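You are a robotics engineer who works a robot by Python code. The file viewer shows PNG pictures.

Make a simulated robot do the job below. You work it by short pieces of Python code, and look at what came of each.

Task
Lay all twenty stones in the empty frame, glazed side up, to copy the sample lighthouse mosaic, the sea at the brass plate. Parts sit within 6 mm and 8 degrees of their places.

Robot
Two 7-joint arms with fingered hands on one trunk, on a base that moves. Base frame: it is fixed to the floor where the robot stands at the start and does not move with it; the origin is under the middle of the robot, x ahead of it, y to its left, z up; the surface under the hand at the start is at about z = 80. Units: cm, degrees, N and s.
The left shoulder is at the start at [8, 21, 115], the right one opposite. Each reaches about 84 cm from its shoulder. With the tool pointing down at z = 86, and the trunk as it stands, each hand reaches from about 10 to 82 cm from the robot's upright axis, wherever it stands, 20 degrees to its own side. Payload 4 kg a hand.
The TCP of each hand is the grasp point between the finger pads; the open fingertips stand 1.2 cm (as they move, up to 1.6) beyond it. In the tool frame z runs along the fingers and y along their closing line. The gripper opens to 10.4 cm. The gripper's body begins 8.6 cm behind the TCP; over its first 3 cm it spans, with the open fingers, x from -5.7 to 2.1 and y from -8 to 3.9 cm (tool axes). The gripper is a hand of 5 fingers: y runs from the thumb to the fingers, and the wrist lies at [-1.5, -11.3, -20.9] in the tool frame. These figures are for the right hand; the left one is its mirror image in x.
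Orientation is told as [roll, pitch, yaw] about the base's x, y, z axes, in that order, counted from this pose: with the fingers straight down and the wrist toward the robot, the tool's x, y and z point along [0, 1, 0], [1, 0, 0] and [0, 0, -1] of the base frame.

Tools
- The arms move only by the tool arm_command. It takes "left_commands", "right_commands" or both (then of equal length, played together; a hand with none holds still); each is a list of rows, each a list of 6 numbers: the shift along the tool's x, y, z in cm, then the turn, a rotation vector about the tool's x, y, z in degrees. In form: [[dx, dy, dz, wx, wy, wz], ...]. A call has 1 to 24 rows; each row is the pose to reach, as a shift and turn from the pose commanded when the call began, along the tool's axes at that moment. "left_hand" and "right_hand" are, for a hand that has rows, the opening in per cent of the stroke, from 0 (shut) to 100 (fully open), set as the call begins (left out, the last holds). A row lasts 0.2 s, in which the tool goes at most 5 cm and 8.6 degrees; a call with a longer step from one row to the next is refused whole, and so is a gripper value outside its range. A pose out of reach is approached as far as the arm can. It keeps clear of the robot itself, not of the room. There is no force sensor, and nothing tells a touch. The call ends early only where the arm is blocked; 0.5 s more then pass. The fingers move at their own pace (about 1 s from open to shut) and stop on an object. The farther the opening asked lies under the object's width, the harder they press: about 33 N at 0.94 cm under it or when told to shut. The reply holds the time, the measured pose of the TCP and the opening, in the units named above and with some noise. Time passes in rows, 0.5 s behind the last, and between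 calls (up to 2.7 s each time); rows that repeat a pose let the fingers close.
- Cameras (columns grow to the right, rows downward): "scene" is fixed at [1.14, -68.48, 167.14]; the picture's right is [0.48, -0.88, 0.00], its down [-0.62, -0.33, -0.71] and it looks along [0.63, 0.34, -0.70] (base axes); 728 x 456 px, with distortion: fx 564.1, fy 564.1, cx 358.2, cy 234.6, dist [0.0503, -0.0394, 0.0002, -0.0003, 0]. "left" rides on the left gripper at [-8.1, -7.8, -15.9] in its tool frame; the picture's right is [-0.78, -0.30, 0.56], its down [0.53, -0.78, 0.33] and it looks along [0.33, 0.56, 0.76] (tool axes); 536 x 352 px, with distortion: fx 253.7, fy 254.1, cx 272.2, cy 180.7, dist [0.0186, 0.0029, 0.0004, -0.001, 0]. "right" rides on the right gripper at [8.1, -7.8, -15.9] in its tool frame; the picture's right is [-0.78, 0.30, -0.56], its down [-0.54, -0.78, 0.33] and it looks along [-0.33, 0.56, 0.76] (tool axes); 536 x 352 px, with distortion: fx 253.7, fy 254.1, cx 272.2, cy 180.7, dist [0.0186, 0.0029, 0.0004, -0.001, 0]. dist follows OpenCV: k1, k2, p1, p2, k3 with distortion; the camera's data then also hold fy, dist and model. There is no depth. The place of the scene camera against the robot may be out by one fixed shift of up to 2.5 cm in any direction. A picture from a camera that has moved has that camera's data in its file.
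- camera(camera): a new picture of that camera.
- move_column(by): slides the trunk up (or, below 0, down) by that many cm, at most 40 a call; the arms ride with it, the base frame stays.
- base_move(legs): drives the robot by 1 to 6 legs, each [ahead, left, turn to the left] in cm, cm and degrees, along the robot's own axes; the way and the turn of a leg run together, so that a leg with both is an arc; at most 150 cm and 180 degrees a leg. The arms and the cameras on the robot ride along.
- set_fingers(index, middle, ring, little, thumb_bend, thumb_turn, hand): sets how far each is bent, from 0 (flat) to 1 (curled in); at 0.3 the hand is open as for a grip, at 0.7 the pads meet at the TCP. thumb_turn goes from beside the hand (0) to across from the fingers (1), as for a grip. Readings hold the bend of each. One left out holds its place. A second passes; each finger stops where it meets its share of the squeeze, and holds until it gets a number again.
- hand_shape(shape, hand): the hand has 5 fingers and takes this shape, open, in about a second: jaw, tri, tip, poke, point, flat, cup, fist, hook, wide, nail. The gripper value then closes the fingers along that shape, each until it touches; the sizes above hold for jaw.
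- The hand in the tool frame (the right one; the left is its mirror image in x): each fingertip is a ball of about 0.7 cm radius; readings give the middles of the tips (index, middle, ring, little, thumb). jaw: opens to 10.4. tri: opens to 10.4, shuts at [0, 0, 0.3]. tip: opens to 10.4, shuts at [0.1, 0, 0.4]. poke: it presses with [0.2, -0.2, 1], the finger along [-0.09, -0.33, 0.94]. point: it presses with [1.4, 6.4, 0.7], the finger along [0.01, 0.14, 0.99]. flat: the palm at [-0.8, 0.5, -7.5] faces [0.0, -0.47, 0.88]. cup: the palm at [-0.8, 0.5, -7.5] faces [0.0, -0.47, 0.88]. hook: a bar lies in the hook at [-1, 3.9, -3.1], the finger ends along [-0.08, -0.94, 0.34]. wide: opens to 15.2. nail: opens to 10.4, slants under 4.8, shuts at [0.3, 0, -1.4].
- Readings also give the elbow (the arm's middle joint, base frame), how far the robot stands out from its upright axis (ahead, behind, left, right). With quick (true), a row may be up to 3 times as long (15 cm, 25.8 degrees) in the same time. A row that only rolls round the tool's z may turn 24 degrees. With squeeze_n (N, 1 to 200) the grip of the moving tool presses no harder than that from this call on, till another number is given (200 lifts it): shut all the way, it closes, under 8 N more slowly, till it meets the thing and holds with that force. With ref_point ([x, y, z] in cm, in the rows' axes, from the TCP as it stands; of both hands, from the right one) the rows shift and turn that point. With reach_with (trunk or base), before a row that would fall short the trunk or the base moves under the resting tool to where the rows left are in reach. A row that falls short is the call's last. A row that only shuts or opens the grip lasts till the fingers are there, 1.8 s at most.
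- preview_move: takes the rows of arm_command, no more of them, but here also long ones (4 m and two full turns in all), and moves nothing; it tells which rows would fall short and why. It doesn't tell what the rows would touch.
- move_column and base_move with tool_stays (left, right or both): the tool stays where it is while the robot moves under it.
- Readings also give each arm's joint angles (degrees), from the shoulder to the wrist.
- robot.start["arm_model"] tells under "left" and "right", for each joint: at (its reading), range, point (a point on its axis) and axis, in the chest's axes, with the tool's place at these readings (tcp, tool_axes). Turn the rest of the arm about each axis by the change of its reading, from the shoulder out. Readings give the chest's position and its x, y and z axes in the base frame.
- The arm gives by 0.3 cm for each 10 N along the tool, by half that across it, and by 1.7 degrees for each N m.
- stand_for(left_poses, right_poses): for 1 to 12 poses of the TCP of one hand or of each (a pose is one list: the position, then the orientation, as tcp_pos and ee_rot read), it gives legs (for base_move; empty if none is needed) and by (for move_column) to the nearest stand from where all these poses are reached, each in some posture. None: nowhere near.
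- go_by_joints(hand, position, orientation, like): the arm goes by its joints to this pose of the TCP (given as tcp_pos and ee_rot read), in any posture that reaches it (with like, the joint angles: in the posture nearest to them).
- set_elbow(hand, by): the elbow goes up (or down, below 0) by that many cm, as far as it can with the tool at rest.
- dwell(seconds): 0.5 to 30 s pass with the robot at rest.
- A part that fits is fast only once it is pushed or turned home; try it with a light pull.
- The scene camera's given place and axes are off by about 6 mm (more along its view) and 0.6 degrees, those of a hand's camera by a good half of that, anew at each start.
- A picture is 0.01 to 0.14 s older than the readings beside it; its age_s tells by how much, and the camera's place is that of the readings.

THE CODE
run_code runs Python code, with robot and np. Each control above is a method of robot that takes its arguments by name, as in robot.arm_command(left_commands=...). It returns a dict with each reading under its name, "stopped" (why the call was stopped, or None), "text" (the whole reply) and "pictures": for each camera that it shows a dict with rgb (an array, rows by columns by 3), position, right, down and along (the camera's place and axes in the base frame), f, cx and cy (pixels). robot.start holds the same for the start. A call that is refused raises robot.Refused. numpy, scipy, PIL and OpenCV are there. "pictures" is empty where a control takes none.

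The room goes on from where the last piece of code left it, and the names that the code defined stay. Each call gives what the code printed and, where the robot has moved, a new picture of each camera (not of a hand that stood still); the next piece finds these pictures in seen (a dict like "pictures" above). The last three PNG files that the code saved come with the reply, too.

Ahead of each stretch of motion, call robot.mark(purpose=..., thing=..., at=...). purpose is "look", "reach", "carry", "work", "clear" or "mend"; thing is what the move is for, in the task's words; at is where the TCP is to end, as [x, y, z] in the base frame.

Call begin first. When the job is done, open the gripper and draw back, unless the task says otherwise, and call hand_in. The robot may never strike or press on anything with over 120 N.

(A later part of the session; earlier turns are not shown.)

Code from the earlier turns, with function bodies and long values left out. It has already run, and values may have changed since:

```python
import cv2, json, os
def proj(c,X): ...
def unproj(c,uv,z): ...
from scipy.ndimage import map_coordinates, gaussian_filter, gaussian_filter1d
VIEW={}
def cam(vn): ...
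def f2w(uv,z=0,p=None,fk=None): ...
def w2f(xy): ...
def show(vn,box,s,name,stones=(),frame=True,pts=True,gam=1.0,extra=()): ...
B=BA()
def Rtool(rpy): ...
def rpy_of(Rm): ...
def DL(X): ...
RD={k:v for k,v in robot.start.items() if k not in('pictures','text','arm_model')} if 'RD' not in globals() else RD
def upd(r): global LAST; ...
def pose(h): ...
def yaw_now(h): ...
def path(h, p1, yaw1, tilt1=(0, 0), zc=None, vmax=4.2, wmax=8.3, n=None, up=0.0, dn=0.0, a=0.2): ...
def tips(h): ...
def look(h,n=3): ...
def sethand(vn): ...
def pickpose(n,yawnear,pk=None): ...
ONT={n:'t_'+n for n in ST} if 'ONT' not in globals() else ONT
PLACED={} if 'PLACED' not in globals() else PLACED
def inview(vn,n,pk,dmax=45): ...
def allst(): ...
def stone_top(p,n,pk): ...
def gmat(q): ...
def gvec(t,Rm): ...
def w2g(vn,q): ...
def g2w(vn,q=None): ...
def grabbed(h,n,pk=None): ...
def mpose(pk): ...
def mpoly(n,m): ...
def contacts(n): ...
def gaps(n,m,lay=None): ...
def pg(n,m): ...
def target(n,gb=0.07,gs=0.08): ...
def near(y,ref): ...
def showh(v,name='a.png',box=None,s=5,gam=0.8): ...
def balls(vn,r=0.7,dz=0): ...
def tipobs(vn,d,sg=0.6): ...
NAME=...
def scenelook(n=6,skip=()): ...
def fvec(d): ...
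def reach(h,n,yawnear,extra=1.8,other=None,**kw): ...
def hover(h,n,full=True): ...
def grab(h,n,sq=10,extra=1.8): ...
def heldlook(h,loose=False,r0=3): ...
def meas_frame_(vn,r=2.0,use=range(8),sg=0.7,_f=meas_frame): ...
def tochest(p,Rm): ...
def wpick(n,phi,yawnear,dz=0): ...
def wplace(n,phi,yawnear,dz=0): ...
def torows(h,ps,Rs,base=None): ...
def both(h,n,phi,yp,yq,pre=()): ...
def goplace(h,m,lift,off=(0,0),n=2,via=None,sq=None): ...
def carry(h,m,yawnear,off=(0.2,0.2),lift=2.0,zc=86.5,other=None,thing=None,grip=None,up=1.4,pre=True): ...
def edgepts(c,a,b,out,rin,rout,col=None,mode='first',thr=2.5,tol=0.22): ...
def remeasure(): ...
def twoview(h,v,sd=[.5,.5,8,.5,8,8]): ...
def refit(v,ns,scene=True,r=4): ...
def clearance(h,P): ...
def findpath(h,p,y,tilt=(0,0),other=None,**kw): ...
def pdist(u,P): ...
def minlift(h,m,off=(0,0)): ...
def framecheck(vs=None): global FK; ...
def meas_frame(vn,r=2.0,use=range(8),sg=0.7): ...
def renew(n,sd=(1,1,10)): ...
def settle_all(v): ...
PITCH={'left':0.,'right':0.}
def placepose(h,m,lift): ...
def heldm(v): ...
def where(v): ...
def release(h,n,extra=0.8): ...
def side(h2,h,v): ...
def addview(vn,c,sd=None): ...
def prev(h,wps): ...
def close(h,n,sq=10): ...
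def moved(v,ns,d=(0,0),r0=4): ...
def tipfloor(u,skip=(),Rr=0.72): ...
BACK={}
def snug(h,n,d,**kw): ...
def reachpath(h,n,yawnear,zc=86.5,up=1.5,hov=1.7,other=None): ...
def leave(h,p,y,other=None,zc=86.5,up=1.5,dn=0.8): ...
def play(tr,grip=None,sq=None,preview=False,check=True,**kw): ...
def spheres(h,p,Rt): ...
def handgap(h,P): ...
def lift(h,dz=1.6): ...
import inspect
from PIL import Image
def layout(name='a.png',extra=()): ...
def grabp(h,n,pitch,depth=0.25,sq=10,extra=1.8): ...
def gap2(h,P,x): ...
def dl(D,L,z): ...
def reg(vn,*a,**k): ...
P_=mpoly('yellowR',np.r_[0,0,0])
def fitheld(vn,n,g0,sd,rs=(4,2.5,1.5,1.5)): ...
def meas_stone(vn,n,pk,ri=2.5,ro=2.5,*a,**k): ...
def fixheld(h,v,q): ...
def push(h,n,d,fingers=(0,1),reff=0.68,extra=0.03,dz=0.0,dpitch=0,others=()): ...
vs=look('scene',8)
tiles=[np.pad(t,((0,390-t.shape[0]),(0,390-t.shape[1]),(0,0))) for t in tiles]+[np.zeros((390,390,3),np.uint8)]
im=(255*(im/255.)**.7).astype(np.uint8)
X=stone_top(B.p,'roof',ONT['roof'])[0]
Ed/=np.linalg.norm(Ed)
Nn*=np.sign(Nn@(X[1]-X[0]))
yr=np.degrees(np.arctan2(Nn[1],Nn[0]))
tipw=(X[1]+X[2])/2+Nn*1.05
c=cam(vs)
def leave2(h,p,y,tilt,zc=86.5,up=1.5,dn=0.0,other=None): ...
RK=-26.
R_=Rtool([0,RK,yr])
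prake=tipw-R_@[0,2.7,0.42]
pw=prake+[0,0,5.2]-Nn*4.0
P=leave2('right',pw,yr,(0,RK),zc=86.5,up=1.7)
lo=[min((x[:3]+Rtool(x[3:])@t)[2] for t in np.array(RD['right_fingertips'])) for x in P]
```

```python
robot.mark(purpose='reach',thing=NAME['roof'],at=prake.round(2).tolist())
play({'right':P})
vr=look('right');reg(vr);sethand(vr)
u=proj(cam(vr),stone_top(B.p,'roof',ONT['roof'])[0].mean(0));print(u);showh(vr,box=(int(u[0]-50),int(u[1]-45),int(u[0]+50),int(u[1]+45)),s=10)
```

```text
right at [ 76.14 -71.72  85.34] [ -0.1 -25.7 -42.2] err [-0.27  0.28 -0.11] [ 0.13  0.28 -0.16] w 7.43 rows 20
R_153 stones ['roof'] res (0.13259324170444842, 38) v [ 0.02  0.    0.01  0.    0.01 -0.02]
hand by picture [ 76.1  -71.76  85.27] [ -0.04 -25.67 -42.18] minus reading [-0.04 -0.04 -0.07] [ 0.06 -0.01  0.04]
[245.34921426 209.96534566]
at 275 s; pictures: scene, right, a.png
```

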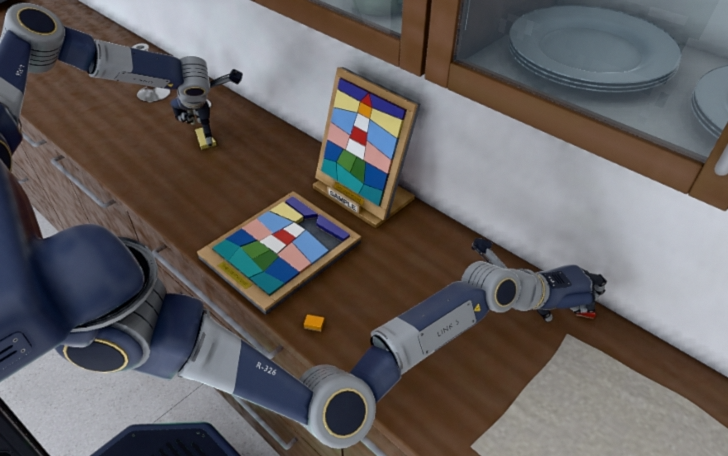

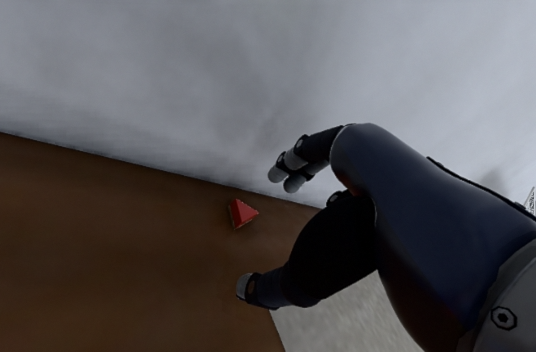

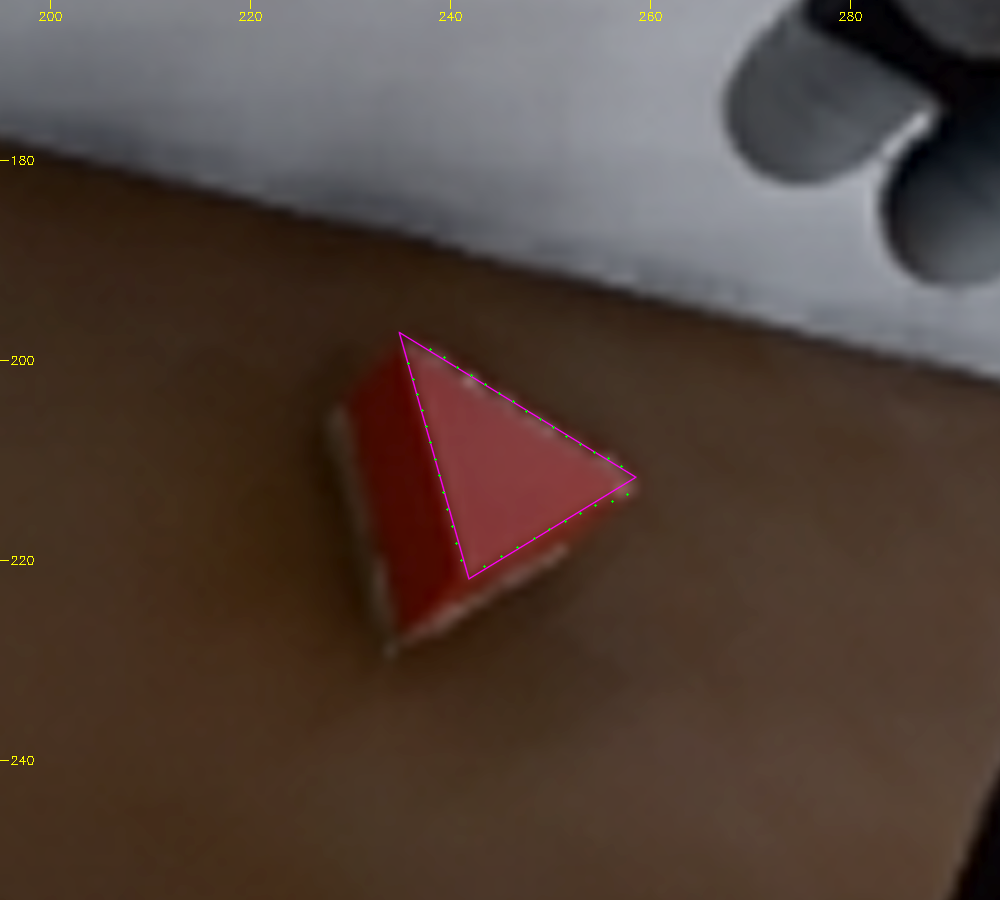

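```python
def triangles(vv,pk,show_=False):
    c=cam(vv);z=B.p['tz'][0]+B.p['h'][0];X=stone_top(B.p,'roof',pk)[0];img=VIEW[vv]['rgb'].astype(float);lines=[]
    for i in range(3):
        a,b=X[i],X[(i+1)%3];pts=[]
        for t in np.linspace(.15,.85,25):
            p=a+(b-a)*t;u=proj(c,p);d=proj(c,p+(b-a)*.01)-u;d/=np.linalg.norm(d);nn=np.array([d[1],-d[0]]);s=np.arange(-2.5,2.51,.1)
            pr=np.array([map_coordinates(gaussian_filter(img[...,k],0.5),[u[1]+s*nn[1],u[0]+s*nn[0]],order=3) for k in range(3)])
            g=np.linalg.norm(np.gradient(pr,axis=1),axis=0);w=np.maximum(g-0.6*g.max(),0);pts.append(unproj(c,u+nn*(w@s/w.sum()),z)[:2])
        pts=np.array(pts);mu=pts.mean(0);dv=np.linalg.svd(pts-mu)[2][0];lines.append((mu,dv*np.sign(dv@(b-a)[:2])))
    V=[]
    for i in range(3):
        (m0,d0),(m1,d1)=lines[i-1],lines[i];s=np.linalg.solve(np.c_[d0,-d1],m1-m0);V.append(m0+d0*s[0])
    V=np.array(V);print(vv,'angles',[round(np.degrees(np.arccos(-lines[i-1][1]@lines[i][1])),1) for i in range(3)],'sides',np.linalg.norm(np.roll(V,-1,0)-V,axis=1).round(2))
va=look('right',8);reg(va);sethand(va)
for vv in[va,'S_152','R_129']:
    if vv in VIEW:triangles(vv,ONT['roof'])
P_=mpoly('roof',np.r_[0,0,0]);print(P_.round(2),np.linalg.norm(np.roll(P_,-1,0)-P_,axis=1).round(2))
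c=cam(va);print('wall foot',[DL(unproj(c,np.array(u,float),80.12))[0].round(1) for u in[(200,178.5),(250,190.5),(290,201)]])
```

```text
R_154 stones ['roof'] res (0.1369256881005, 38) v [ 0.02  0.    0.01  0.    0.01 -0.02]
hand by picture [ 76.1  -71.76  85.27] [ -0.04 -25.67 -42.18] minus reading [ 0. -0. -0.] [-0. -0. -0.]
Traceback (most recent call last):
  File "code163", line 16, in <module>
    if vv in VIEW:triangles(vv,ONT['roof'])
                  ~~~~~~~~~^^^^^^^^^^^^^^^^
  File "code163", line 9, in triangles
    pts=np.array(pts);mu=pts.mean(0);dv=np.linalg.svd(pts-mu)[2][0];lines.append((mu,dv*np.sign(dv@(b-a)[:2])))
                                                                                                ~~^~~~~~~~~~
ValueError: matmul: Input operand 1 has a mismatch in its core dimension 0, with gufunc signature (n?,k),(k,m?)->(n?,m?) (size 2 is different from 3)
at 275 s; pictures: none, as the robot has not moved
```

```python
src=inspect.getsource(triangles).replace("unproj(c,u+nn*(w@s/w.sum()),z)[:2]","np.ravel(unproj(c,u+nn*(w@s/w.sum()),z))[:2]");exec(src)
for vv in[va,'S_152','R_129']:
    if vv in VIEW:triangles(vv,ONT['roof'])
P_=mpoly('roof',np.r_[0,0,0]);print(P_.round(2),np.linalg.norm(np.roll(P_,-1,0)-P_,axis=1).round(2))
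c=cam(va);print('wall foot',[DL(unproj(c,np.array(u,float),80.12))[0].round(1) for u in[(200,178.5),(250,190.5),(290,201)]])
```

```text
R_154 angles [np.float64(54.0), np.float64(60.5), np.float64(65.5)] sides [3.23 2.87 3.09]
S_152 angles [np.float64(55.2), np.float64(61.3), np.float64(63.4)] sides [3.28 3.01 3.21]
R_129 angles [np.float64(49.2), np.float64(51.6), np.float64(79.2)] sides [3.61 2.78 2.88]
[[-1.43 -0.79]
 [ 1.71 -0.79]
 [ 0.16  1.64]] [3.14 2.89 2.9 ]
wall foot [array([ 32.1, -50.8,  80.1]), array([ 32.2, -57.4,  80.1]), array([ 32. , -64.5,  80.1])]
at 275 s; pictures: none, as the robot has not moved
```

```python
v=hover('left','yellowR',full=False)
h='left';n='yellowR';p,y=pickpose(n,yaw_now(h),ONT[n]);p=p.copy();p[2]=B.p['tz'][0]+B.p['h'][0]-0.3+0.345;print(p)
robot.mark(purpose='reach',thing=NAME[n],at=p.round(2).tolist())
play({h:path(h,p,y,(0,-0.5),n=2)})
v=look(h);reg(v);sethand(v)
X=stone_top(B.p,n,ONT[n])[0];p0,Rt=pose(h);print('corners in tool',((X-p0)@Rt).round(2).tolist());print(np.array(RD['left_fingertips'])[[0,1,4]].tolist(),(B.p['tz'][0]+B.p['h'][0]-tips(h)[[0,1,4],2]).round(2))
showh(v)
```

```text
L_155 stones ['yellowR'] res (0.08096861310097873, 144) v [ 0.02  0.03 -0.01 -0.01  0.03 -0.02]
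hand by picture [89.05 23.86 83.01] [ 0.02  0.14 57.3 ] minus reading [ 0.14 -0.08  0.11] [-0.08 -0.04  0.1 ]
to go [ 0.04 -0.06 -1.56] 0.2
[89.08839453 23.79485178 81.44777845]
left at [89.28 24.05 81.37] [-0.2 -0.4 57.8] err [ 0.2   0.23 -0.02] [-0.19 -0.12  0.32] w 9.34 rows 2
L_156 stones ['yellowR'] res (0.12702053594105112, 137) v [ 0.02  0.07  0.05 -0.02  0.1   0.06]
hand by picture [89.19 23.81 81.41] [-0.11 -0.27 57.75] minus reading [-0.09 -0.24  0.04] [-0.06  0.14 -0.05]
corners in tool [[1.19, 3.77, 0.02], [2.2, -3.9, -0.01], [-1.63, -3.9, -0.01], [-1.04, 3.76, 0.03]]
[[-0.86, 5.57, 0.46], [0.92, 5.48, 0.31], [0.02, -5.62, 0.23]] [0.42 0.28 0.25]
at 276 s; pictures: scene, left, a.png
```

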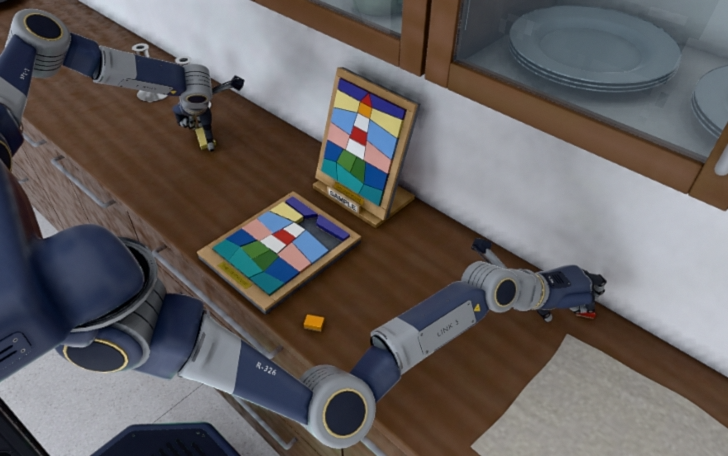

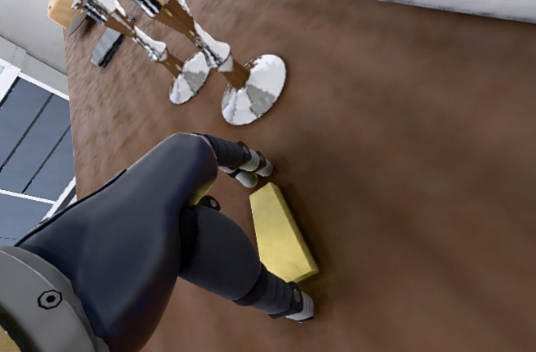

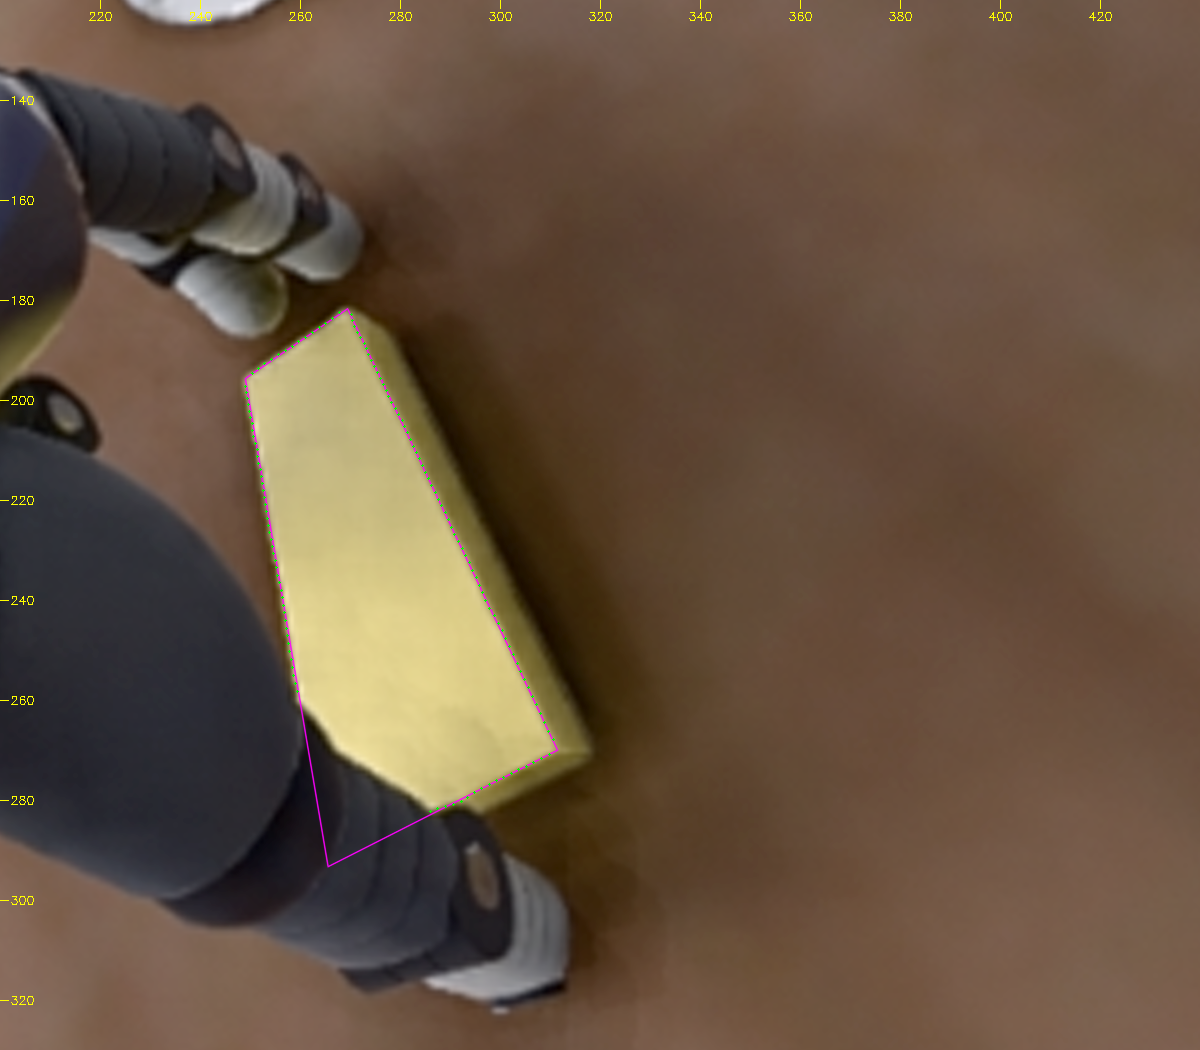

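```python
v=close('left','yellowR')
v=lift('left')
showh(v)
m=target('yellowR',gb=0.2,gs=0.08);PITCH['left']=3.3;print(minlift('left',m))
p,e=placepose('left',m+[-.2,0,0],2.2);P=findpath('left',p,near(e[2],76),e[:2],zc=85.6,up=0,dn=0.8,vmax=3.6,a=0.25);print(len(P),handgap('left',P))
```

```text
width 7.36 of 7.67 [[-0.83, 4.32, 0.41], [0.92, 4.43, 0.35], [0.01, -4.4, 0.31]]
L_157 nothing known in view
held yellowR [ -0.23   0.27 179.44  -0.1    0.33   0.32] change [ 0.11  0.01 -0.34  0.02  0.24 -0.05] sd [0.01 0.01 0.14 0.02 0.18 0.16] [  0.17 130.  ]
hand by picture [89.22 23.82 81.52] [-0.09 -0.37 57.82] minus reading [-0.05 -0.22  0.13] [0.03 0.11 0.03]
tip centres under top [0.27 0.21 0.22]
width 7.19 [[-0.75, 4.27, 0.36], [0.95, 4.28, 0.39], [0.01, -4.4, 0.31]]
held yellowR [ -0.2    0.32 179.79  -0.11  -0.19   0.35] change [ 0.03  0.05  0.36 -0.02 -0.51  0.03] sd [0.02 0.01 0.16 0.03 0.31 0.26] [  0.14 129.  ]
L_158 nothing known in view
hand by picture [89.07 23.84 83.29] [-0.17 -0.45 57.83] minus reading [-0.14 -0.04  0.24] [ 0.06 -0.    0.03]
yellowR off [ 0.05 -0.1   0.12] B:blueR(0.40,0.34) R:rim(0.08,0.10) T:indigoR(0.35,0.39)
[0.36 0.39 0.51]
path variant 1 0 clearance (np.float64(5.5), 'camera/sample')
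18 (17.2, 17, 0, 2)
at 279 s; pictures: scene, left, a.png
```

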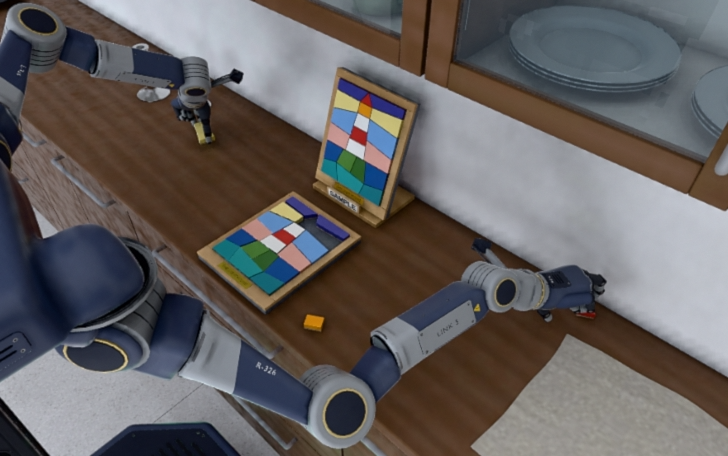

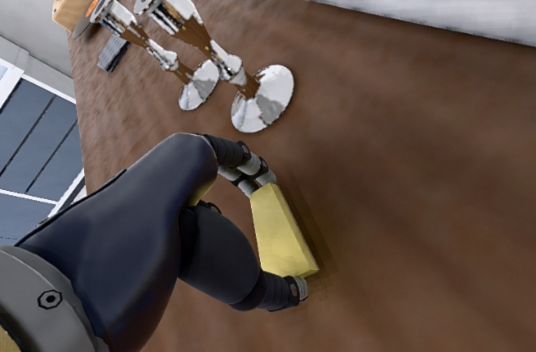

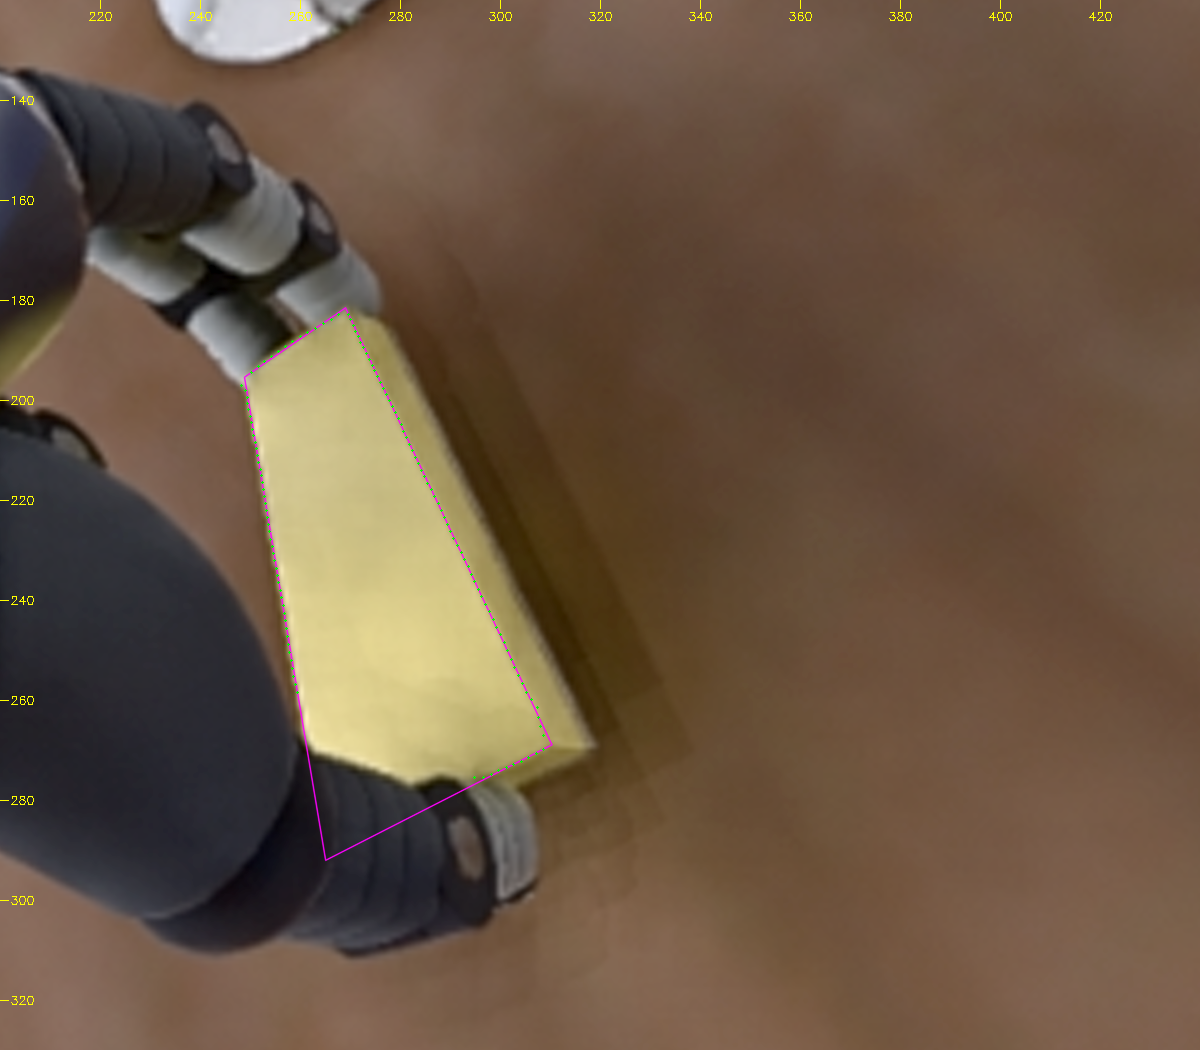

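```python
v=carry('left',m,76,off=(-0.22,0.0),lift=2.2,zc=85.6,up=0,pre=False)
showh(v,box=(200,130,380,320),s=5.5)
```

```text
path variant 1 0 clearance (np.float64(5.5), 'camera/sample')
left at [ 72.1  -22.28  84.25] [-0.2  3.2 75.5] err [-0.13  0.06 -0.42] [ 0.05 -0.22 -0.41] w 7.19 rows 18
held yellowR [ -0.18   0.28 179.9   -0.11   0.23   0.57] change [ 0.02 -0.04  0.11 -0.02 -0.1   0.25] sd [0.02 0.01 0.18 0.03 0.32 0.31] [  0.16 123.  ]
L_159 stones ['dblueR', 'indigoR', 'indigoL', 'yellowL'] res (0.39109217569503935, 298) v [-0.03  0.04 -0.01 -0.08  0.02  0.12]
hand by picture [ 72.06 -22.43  84.28] [-0.2   3.25 75.52] minus reading [-0.04 -0.15  0.03] [-0.04  0.02  0.02]
yellowR off [-0.05 -0.21 -0.17] B:blueR(0.31,0.21) R:rim(0.19,0.19) T:indigoR(0.46,0.46)
  underside corners over floor [1.32 1.83 1.82 1.31] tips over their floor [np.float64(1.46), np.float64(0.72), np.float64(1.29)]
at 283 s; pictures: scene, left, a.png
```

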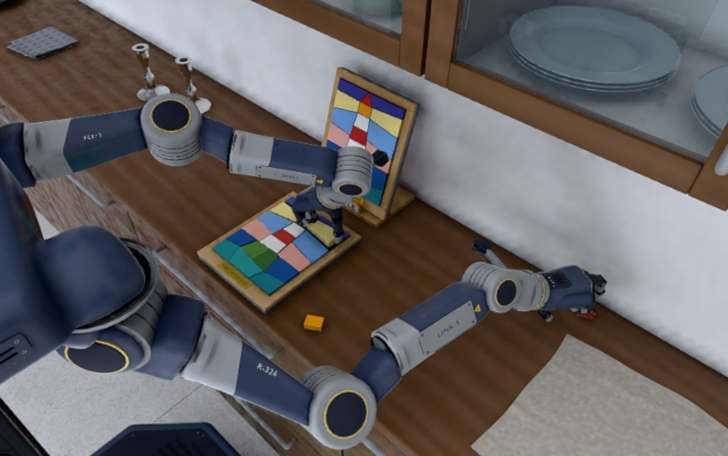

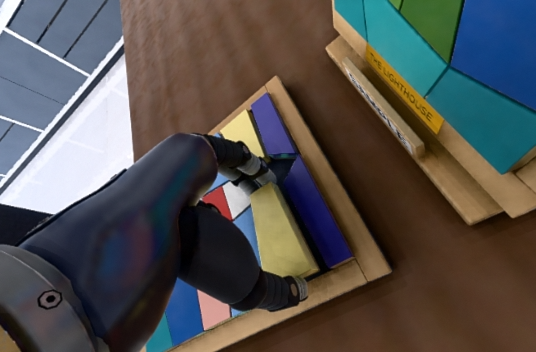

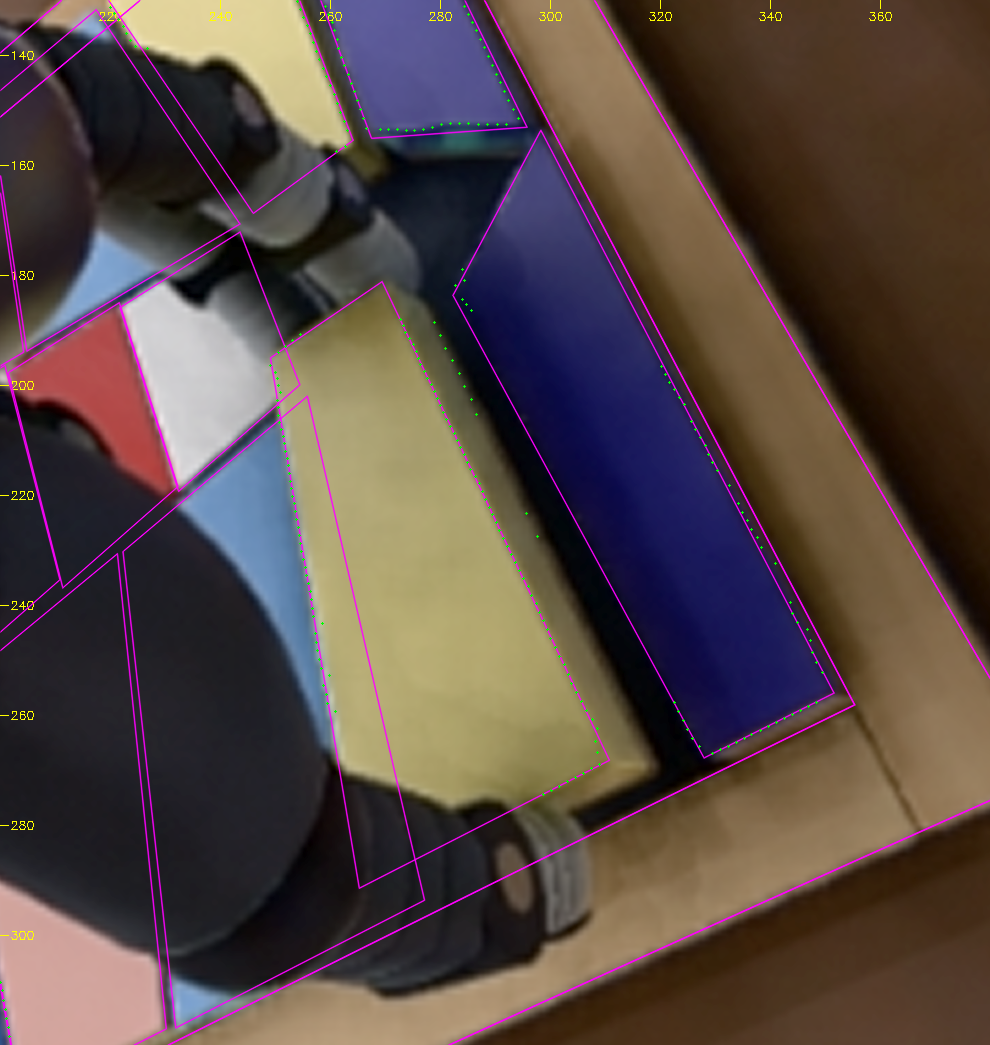

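```python
for dv in(0,0.05,0.1,0.15,0.2):
    p,e=placepose('left',m+[0,dv,0],0.55);Rt=Rtool(e);T=[w2f(p+Rt@t) for t in np.array(RD['left_fingertips'])[[0,1]]]
    print(dv,minlift('left',m,(0,dv)),[t.round(2) for t in T],[[round(pdist(t,mpoly(k,mpose(PLACED[k]))),2) for k in('white1','blueR','indigoR')] for t in T])
```

```text
0 [0.36 0.39 0.51] [array([ 9.91, 18.95]), array([ 9.91, 17.25])] [[np.float64(2.45), np.float64(2.42), np.float64(0.73)], [np.float64(0.75), np.float64(0.8), np.float64(2.37)]]
0.05 [0.99 0.39 0.51] [array([ 9.91, 19.  ]), array([ 9.91, 17.3 ])] [[np.float64(2.5), np.float64(2.47), np.float64(0.69)], [np.float64(0.8), np.float64(0.84), np.float64(2.32)]]
0.1 [1.13 0.39 0.51] [array([ 9.91, 19.05]), array([ 9.91, 17.35])] [[np.float64(2.55), np.float64(2.52), np.float64(0.65)], [np.float64(0.85), np.float64(0.88), np.float64(2.27)]]
0.15 [1.23 0.39 0.51] [array([ 9.91, 19.1 ]), array([ 9.91, 17.4 ])] [[np.float64(2.6), np.float64(2.57), np.float64(0.61)], [np.float64(0.9), np.float64(0.93), np.float64(2.22)]]
0.2 [1.3  0.39 0.51] [array([ 9.91, 19.15]), array([ 9.91, 17.45])] [[np.float64(2.65), np.float64(2.61), np.float64(0.57)], [np.float64(0.95), np.float64(0.97), np.float64(2.17)]]
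at 283 s; pictures: none, as the robot has not moved
```

```python
PITCH['left']=2.5
v=goplace('left',m,0.58,off=(0.03,0.07),via=[((-0.17,0.1),1.45),((-0.14,0.09),0.66)],sq=5)
showh(v,box=(200,130,380,320),s=5.5)
```

```text
left at [ 72.17 -22.48  82.97] [ 0.   2.4 76.1] err [ 0.04  0.18 -0.  ] [ 0.1  -0.02  0.29] w 7.37 rows 3
held yellowR [ -0.19   0.23 179.26  -0.07   1.54   0.55] change [-0.01 -0.05 -0.65  0.02  1.21  0.23] sd [0.01 0.01 0.17 0.03 0.34 0.28] [  0.15 124.  ]
L_160 stones ['indigoR', 'indigoL', 'yellowL'] res (0.3312910463659784, 223) v [-0.04  0.05  0.02 -0.02 -0.01  0.11]
hand by picture [ 72.21 -22.58  82.99] [ 0.12  2.33 76.  ] minus reading [ 0.04 -0.1   0.02] [ 0.1  0.1 -0.1]
yellowR off [ 0.05 -0.01 -0.37] B:blueR(0.53,0.41) R:rim(0.10,0.08) T:indigoR(0.29,0.26)
  underside corners over floor [0.15 0.57 0.46 0.09] tips over their floor [np.float64(-0.8), np.float64(0.1), np.float64(-0.06)]
at 285 s; pictures: scene, left, a.png
```

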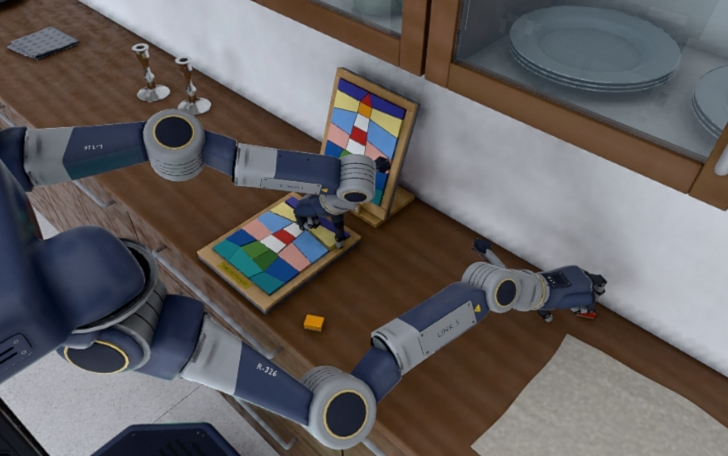

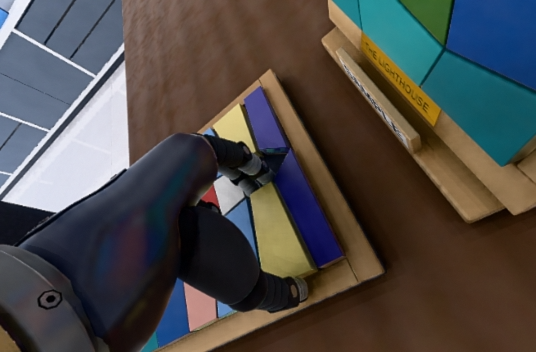

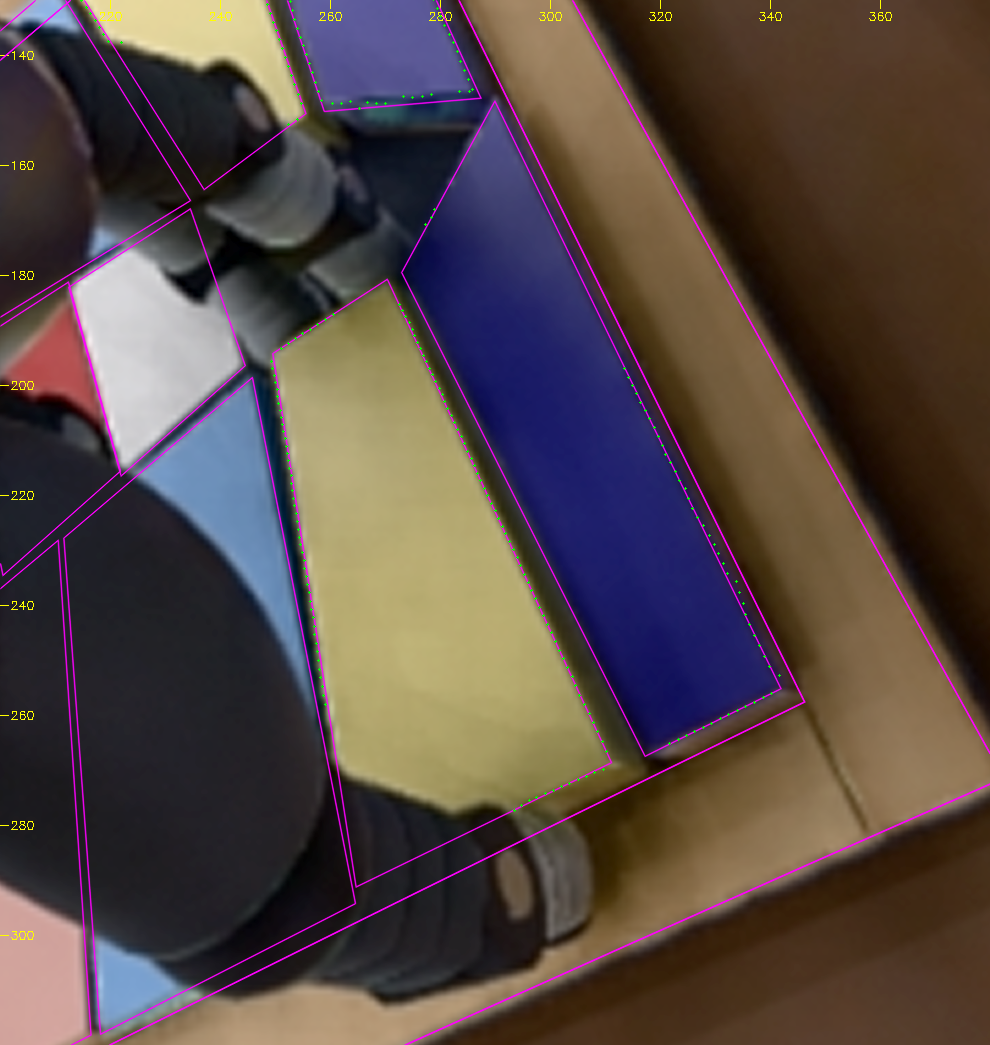

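```python
v=release('left','yellowR',extra=0.5)
vs=refit(v,['yellowR'],r=2.5)
showh(v,box=(200,130,380,320),s=5.5)
```

```text
L_161 stones ['indigoR', 'indigoL', 'yellowL', 'yellowR'] res (0.2122788514939153, 418) v [ 0.03 -0.02  0.02  0.11  0.05  0.04]
hand by picture [ 72.16 -22.59  82.82] [ 0.08  2.21 76.  ] minus reading [ 0.22 -0.07  0.  ] [ 0.18 -0.06 -0.  ]
yellowR off [-0.02  0.09 -0.24] B:blueR(0.61,0.50) R:rim(0.17,0.16) T:indigoR(0.18,0.17)
yellowR off [-0.02  0.09 -0.24] B:blueR(0.61,0.50) R:rim(0.16,0.15) T:indigoR(0.18,0.17)
at 286 s; pictures: scene, left, a.png
```

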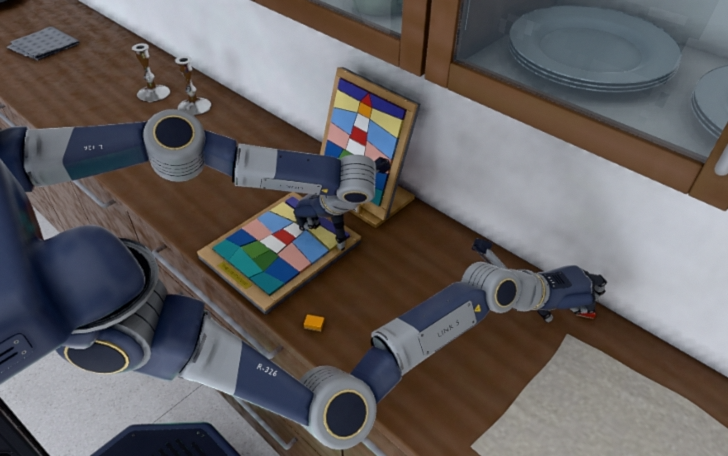

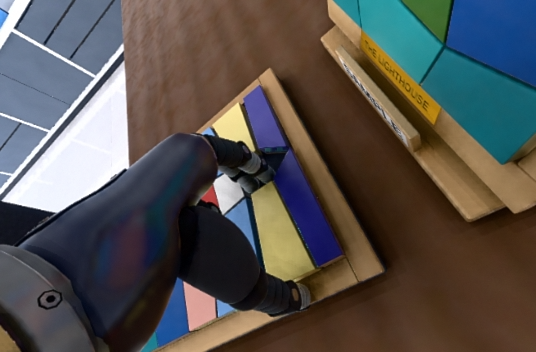

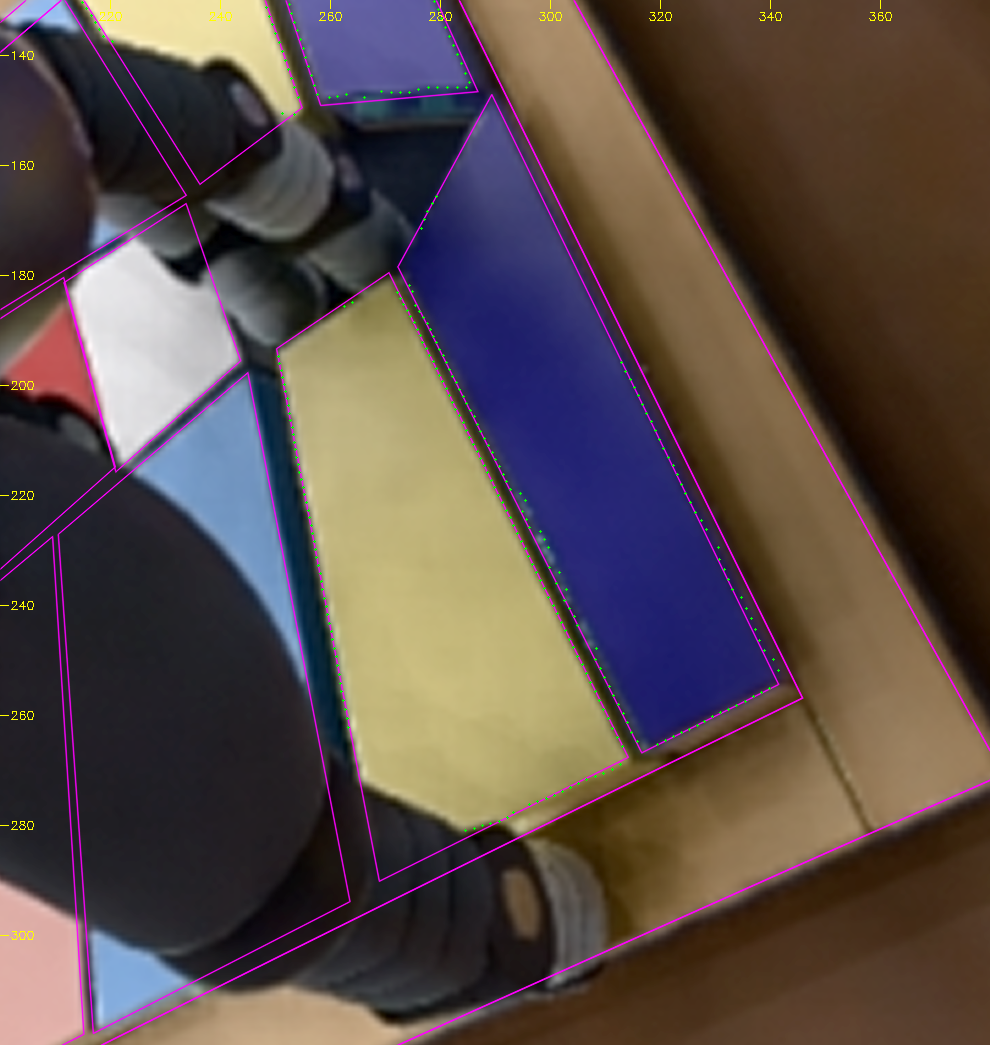

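```python
print([w2f(t).round(2) for t in tips('left')[[0,1,4]]])
v=push('left','yellowR',(0.13,-0.02),reff=0.68,extra=0.04,dz=0.15)
showh(v,box=(200,130,380,320),s=5.5)
```

```text
[array([ 9.42, 19.14]), array([ 9.38, 17.32]), array([19.19, 18.33])]
free [np.float64(0.17), np.float64(0.19)] tip z over floor [1.01 0.95]
left at [ 71.9  -22.89  83.  ] [ 0.2  2.  76. ] err [-0.12  0.02  0.03] [0.23 0.06 0.  ] w 8.28 rows 3
L_163 stones ['indigoR', 'indigoL', 'yellowL', 'yellowR'] res (0.23279413596317658, 412) v [-0.04  0.05  0.01  0.03 -0.06  0.  ]
hand by picture [ 72.04 -22.88  83.04] [ 0.2   2.04 76.05] minus reading [0.14 0.01 0.04] [-0.04  0.01  0.05]
yellowR off [ 0.02  0.09 -0.07] B:blueR(0.60,0.52) R:rim(0.12,0.12) T:indigoR(0.17,0.18)
at 287 s; pictures: scene, left, a.png
```

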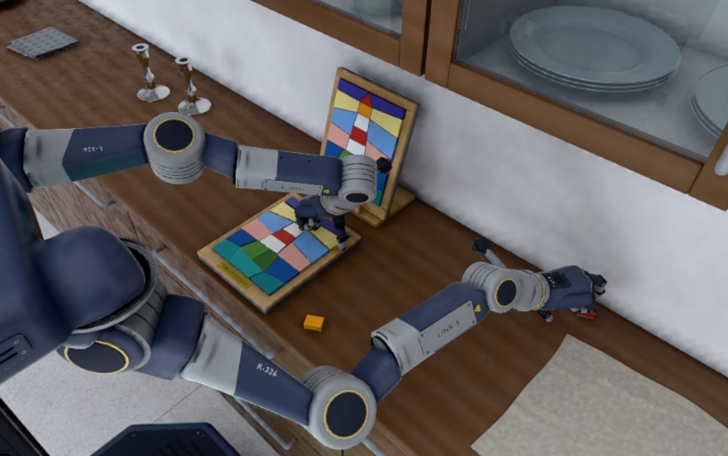

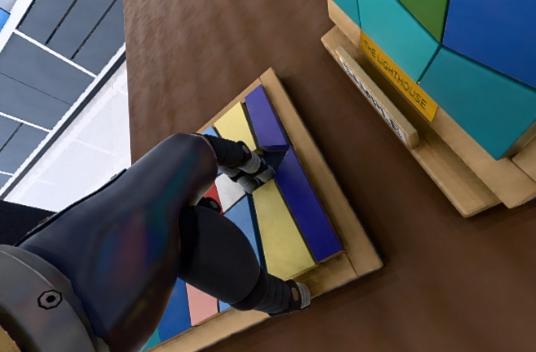

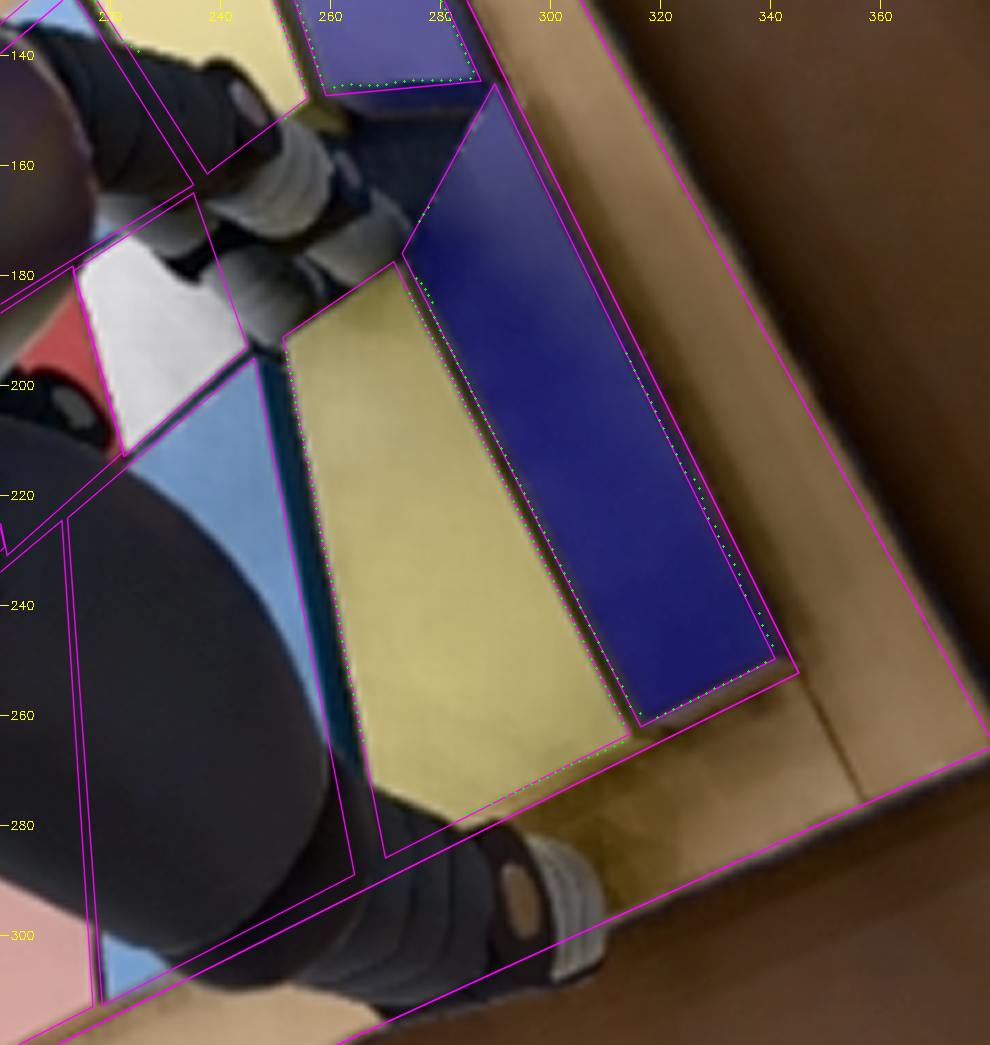

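```python
pk=dl(-4,28,92)
BACK['left']=np.r_[fvec((-0.35,-0.03)),0.0]
P=leave2('left',pk,5,(0,0),zc=90,up=1.8);print(len(P),P[:5].round(1))
robot.mark(purpose='clear',thing=NAME['yellowR'],at=pk.round(2).tolist())
play({'left':P})
v=look('left',6);reg(v);sethand(v)
vs=framecheck();u=proj(cam(vs),f2w((9,16),82.6));show(vs,(u[0]-50,u[1]-38,u[0]+50,u[1]+38),12,'b.png',allst(),gam=.7)
```

```text
path variant 1 0 clearance (np.float64(6.5), 'camera/sample')
13 [[ 72.1 -22.5  83.1   0.2   2.   76.1]
 [ 72.1 -22.5  84.6   0.2   2.   76.1]
 [ 72.  -21.5  86.9   0.2   2.   74. ]
 [ 71.8 -19.1  89.5   0.2   1.8  69.1]
 [ 71.6 -15.2  90.    0.2   1.6  61. ]]
left at [69.46 12.37 91.86] [-0.4  0.2  5.1] err [-0.05  0.03 -0.14] [-0.42  0.16  0.1 ] w 8.27 rows 13
L_164 stones [] res (0.06266112733247081, 24) v [-0.   -0.01 -0.    0.02 -0.   -0.01]
hand by picture [69.49 12.47 91.85] [-0.34  0.25  5.33] minus reading [ 0.03  0.1  -0.01] [0.06 0.06 0.23]
frame moved [0.02  0.018 0.006]
at 292 s; pictures: scene, left, b.png
```

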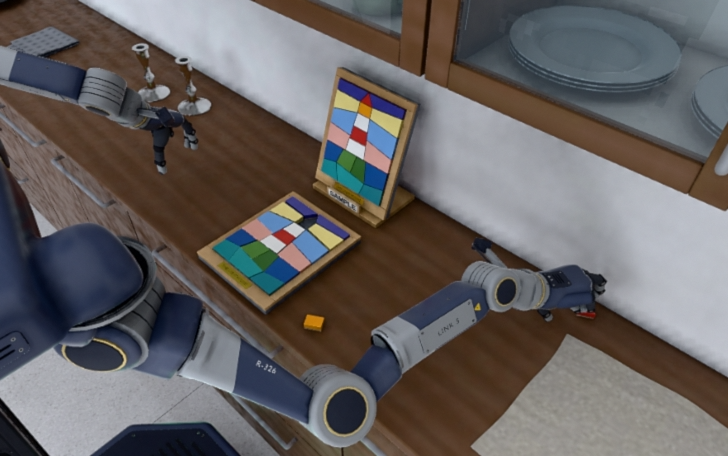

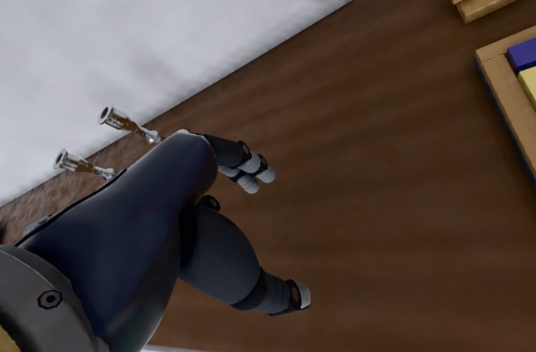

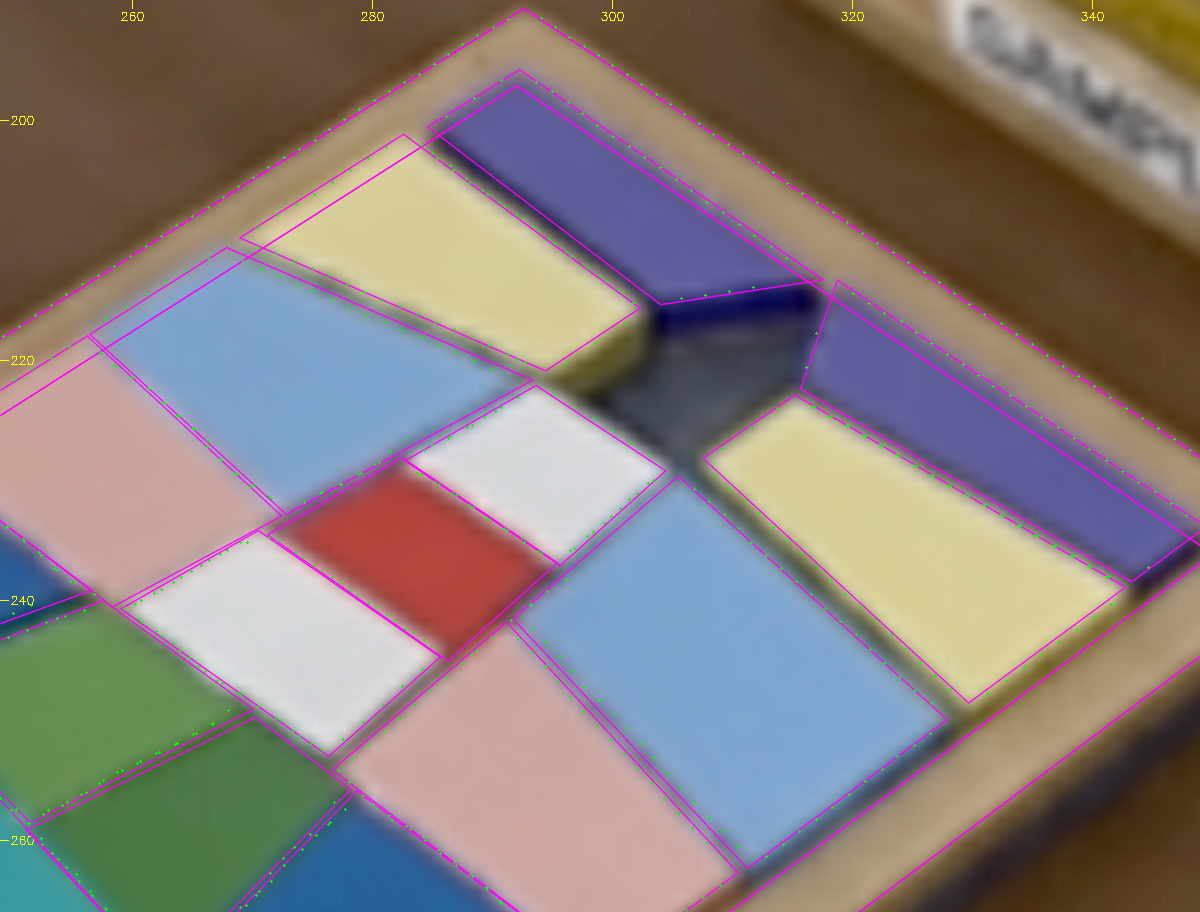

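```python
print(RD['right_bend'])
robot.mark(purpose='reach',thing=NAME['roof'],at=prake.round(2).tolist())
r=robot.set_fingers(hand='right',index=0.55,middle=0.55,thumb_bend=0.3,thumb_turn=0.0);upd(r)
print(r['stopped'],RD['right_bend'],RD['right_fingertips'],RD['right_shape'])
vr=look('right',4);reg(vr);sethand(vr)
print(np.round(DL(tips('right')),2))
```

```text
[0.42, 0.42, 0.95, 0.96, 0.41, 0.99]
None [0.52, 0.5, 0.95, 0.96, 0.35, 0.94] [[0.65, 3.15, 0.42], [-1.19, 3.35, 0.35], [-2.54, -0.72, -5.63], [-3.59, -0.85, -6.15], [0.78, -5.33, 0.29]] fingers
R_166 stones ['roof'] res (0.17661584112878234, 37) v [ 0.06  0.11 -0.01 -0.13  0.06 -0.03]
hand by picture [ 76.17 -71.84  85.19] [ -0.17 -25.59 -42.21] minus reading [-0.15 -0.18 -0.09] [-0.11 -0.03 -0.14]
[[ 26.4 -52.7  86.2]
 [ 25.6 -54.4  86.3]
 [ 19.5 -52.7  90. ]
 [ 18.7 -53.4  90.4]
 [ 19.6 -49.   82.6]]
at 293 s; pictures: scene, right
```

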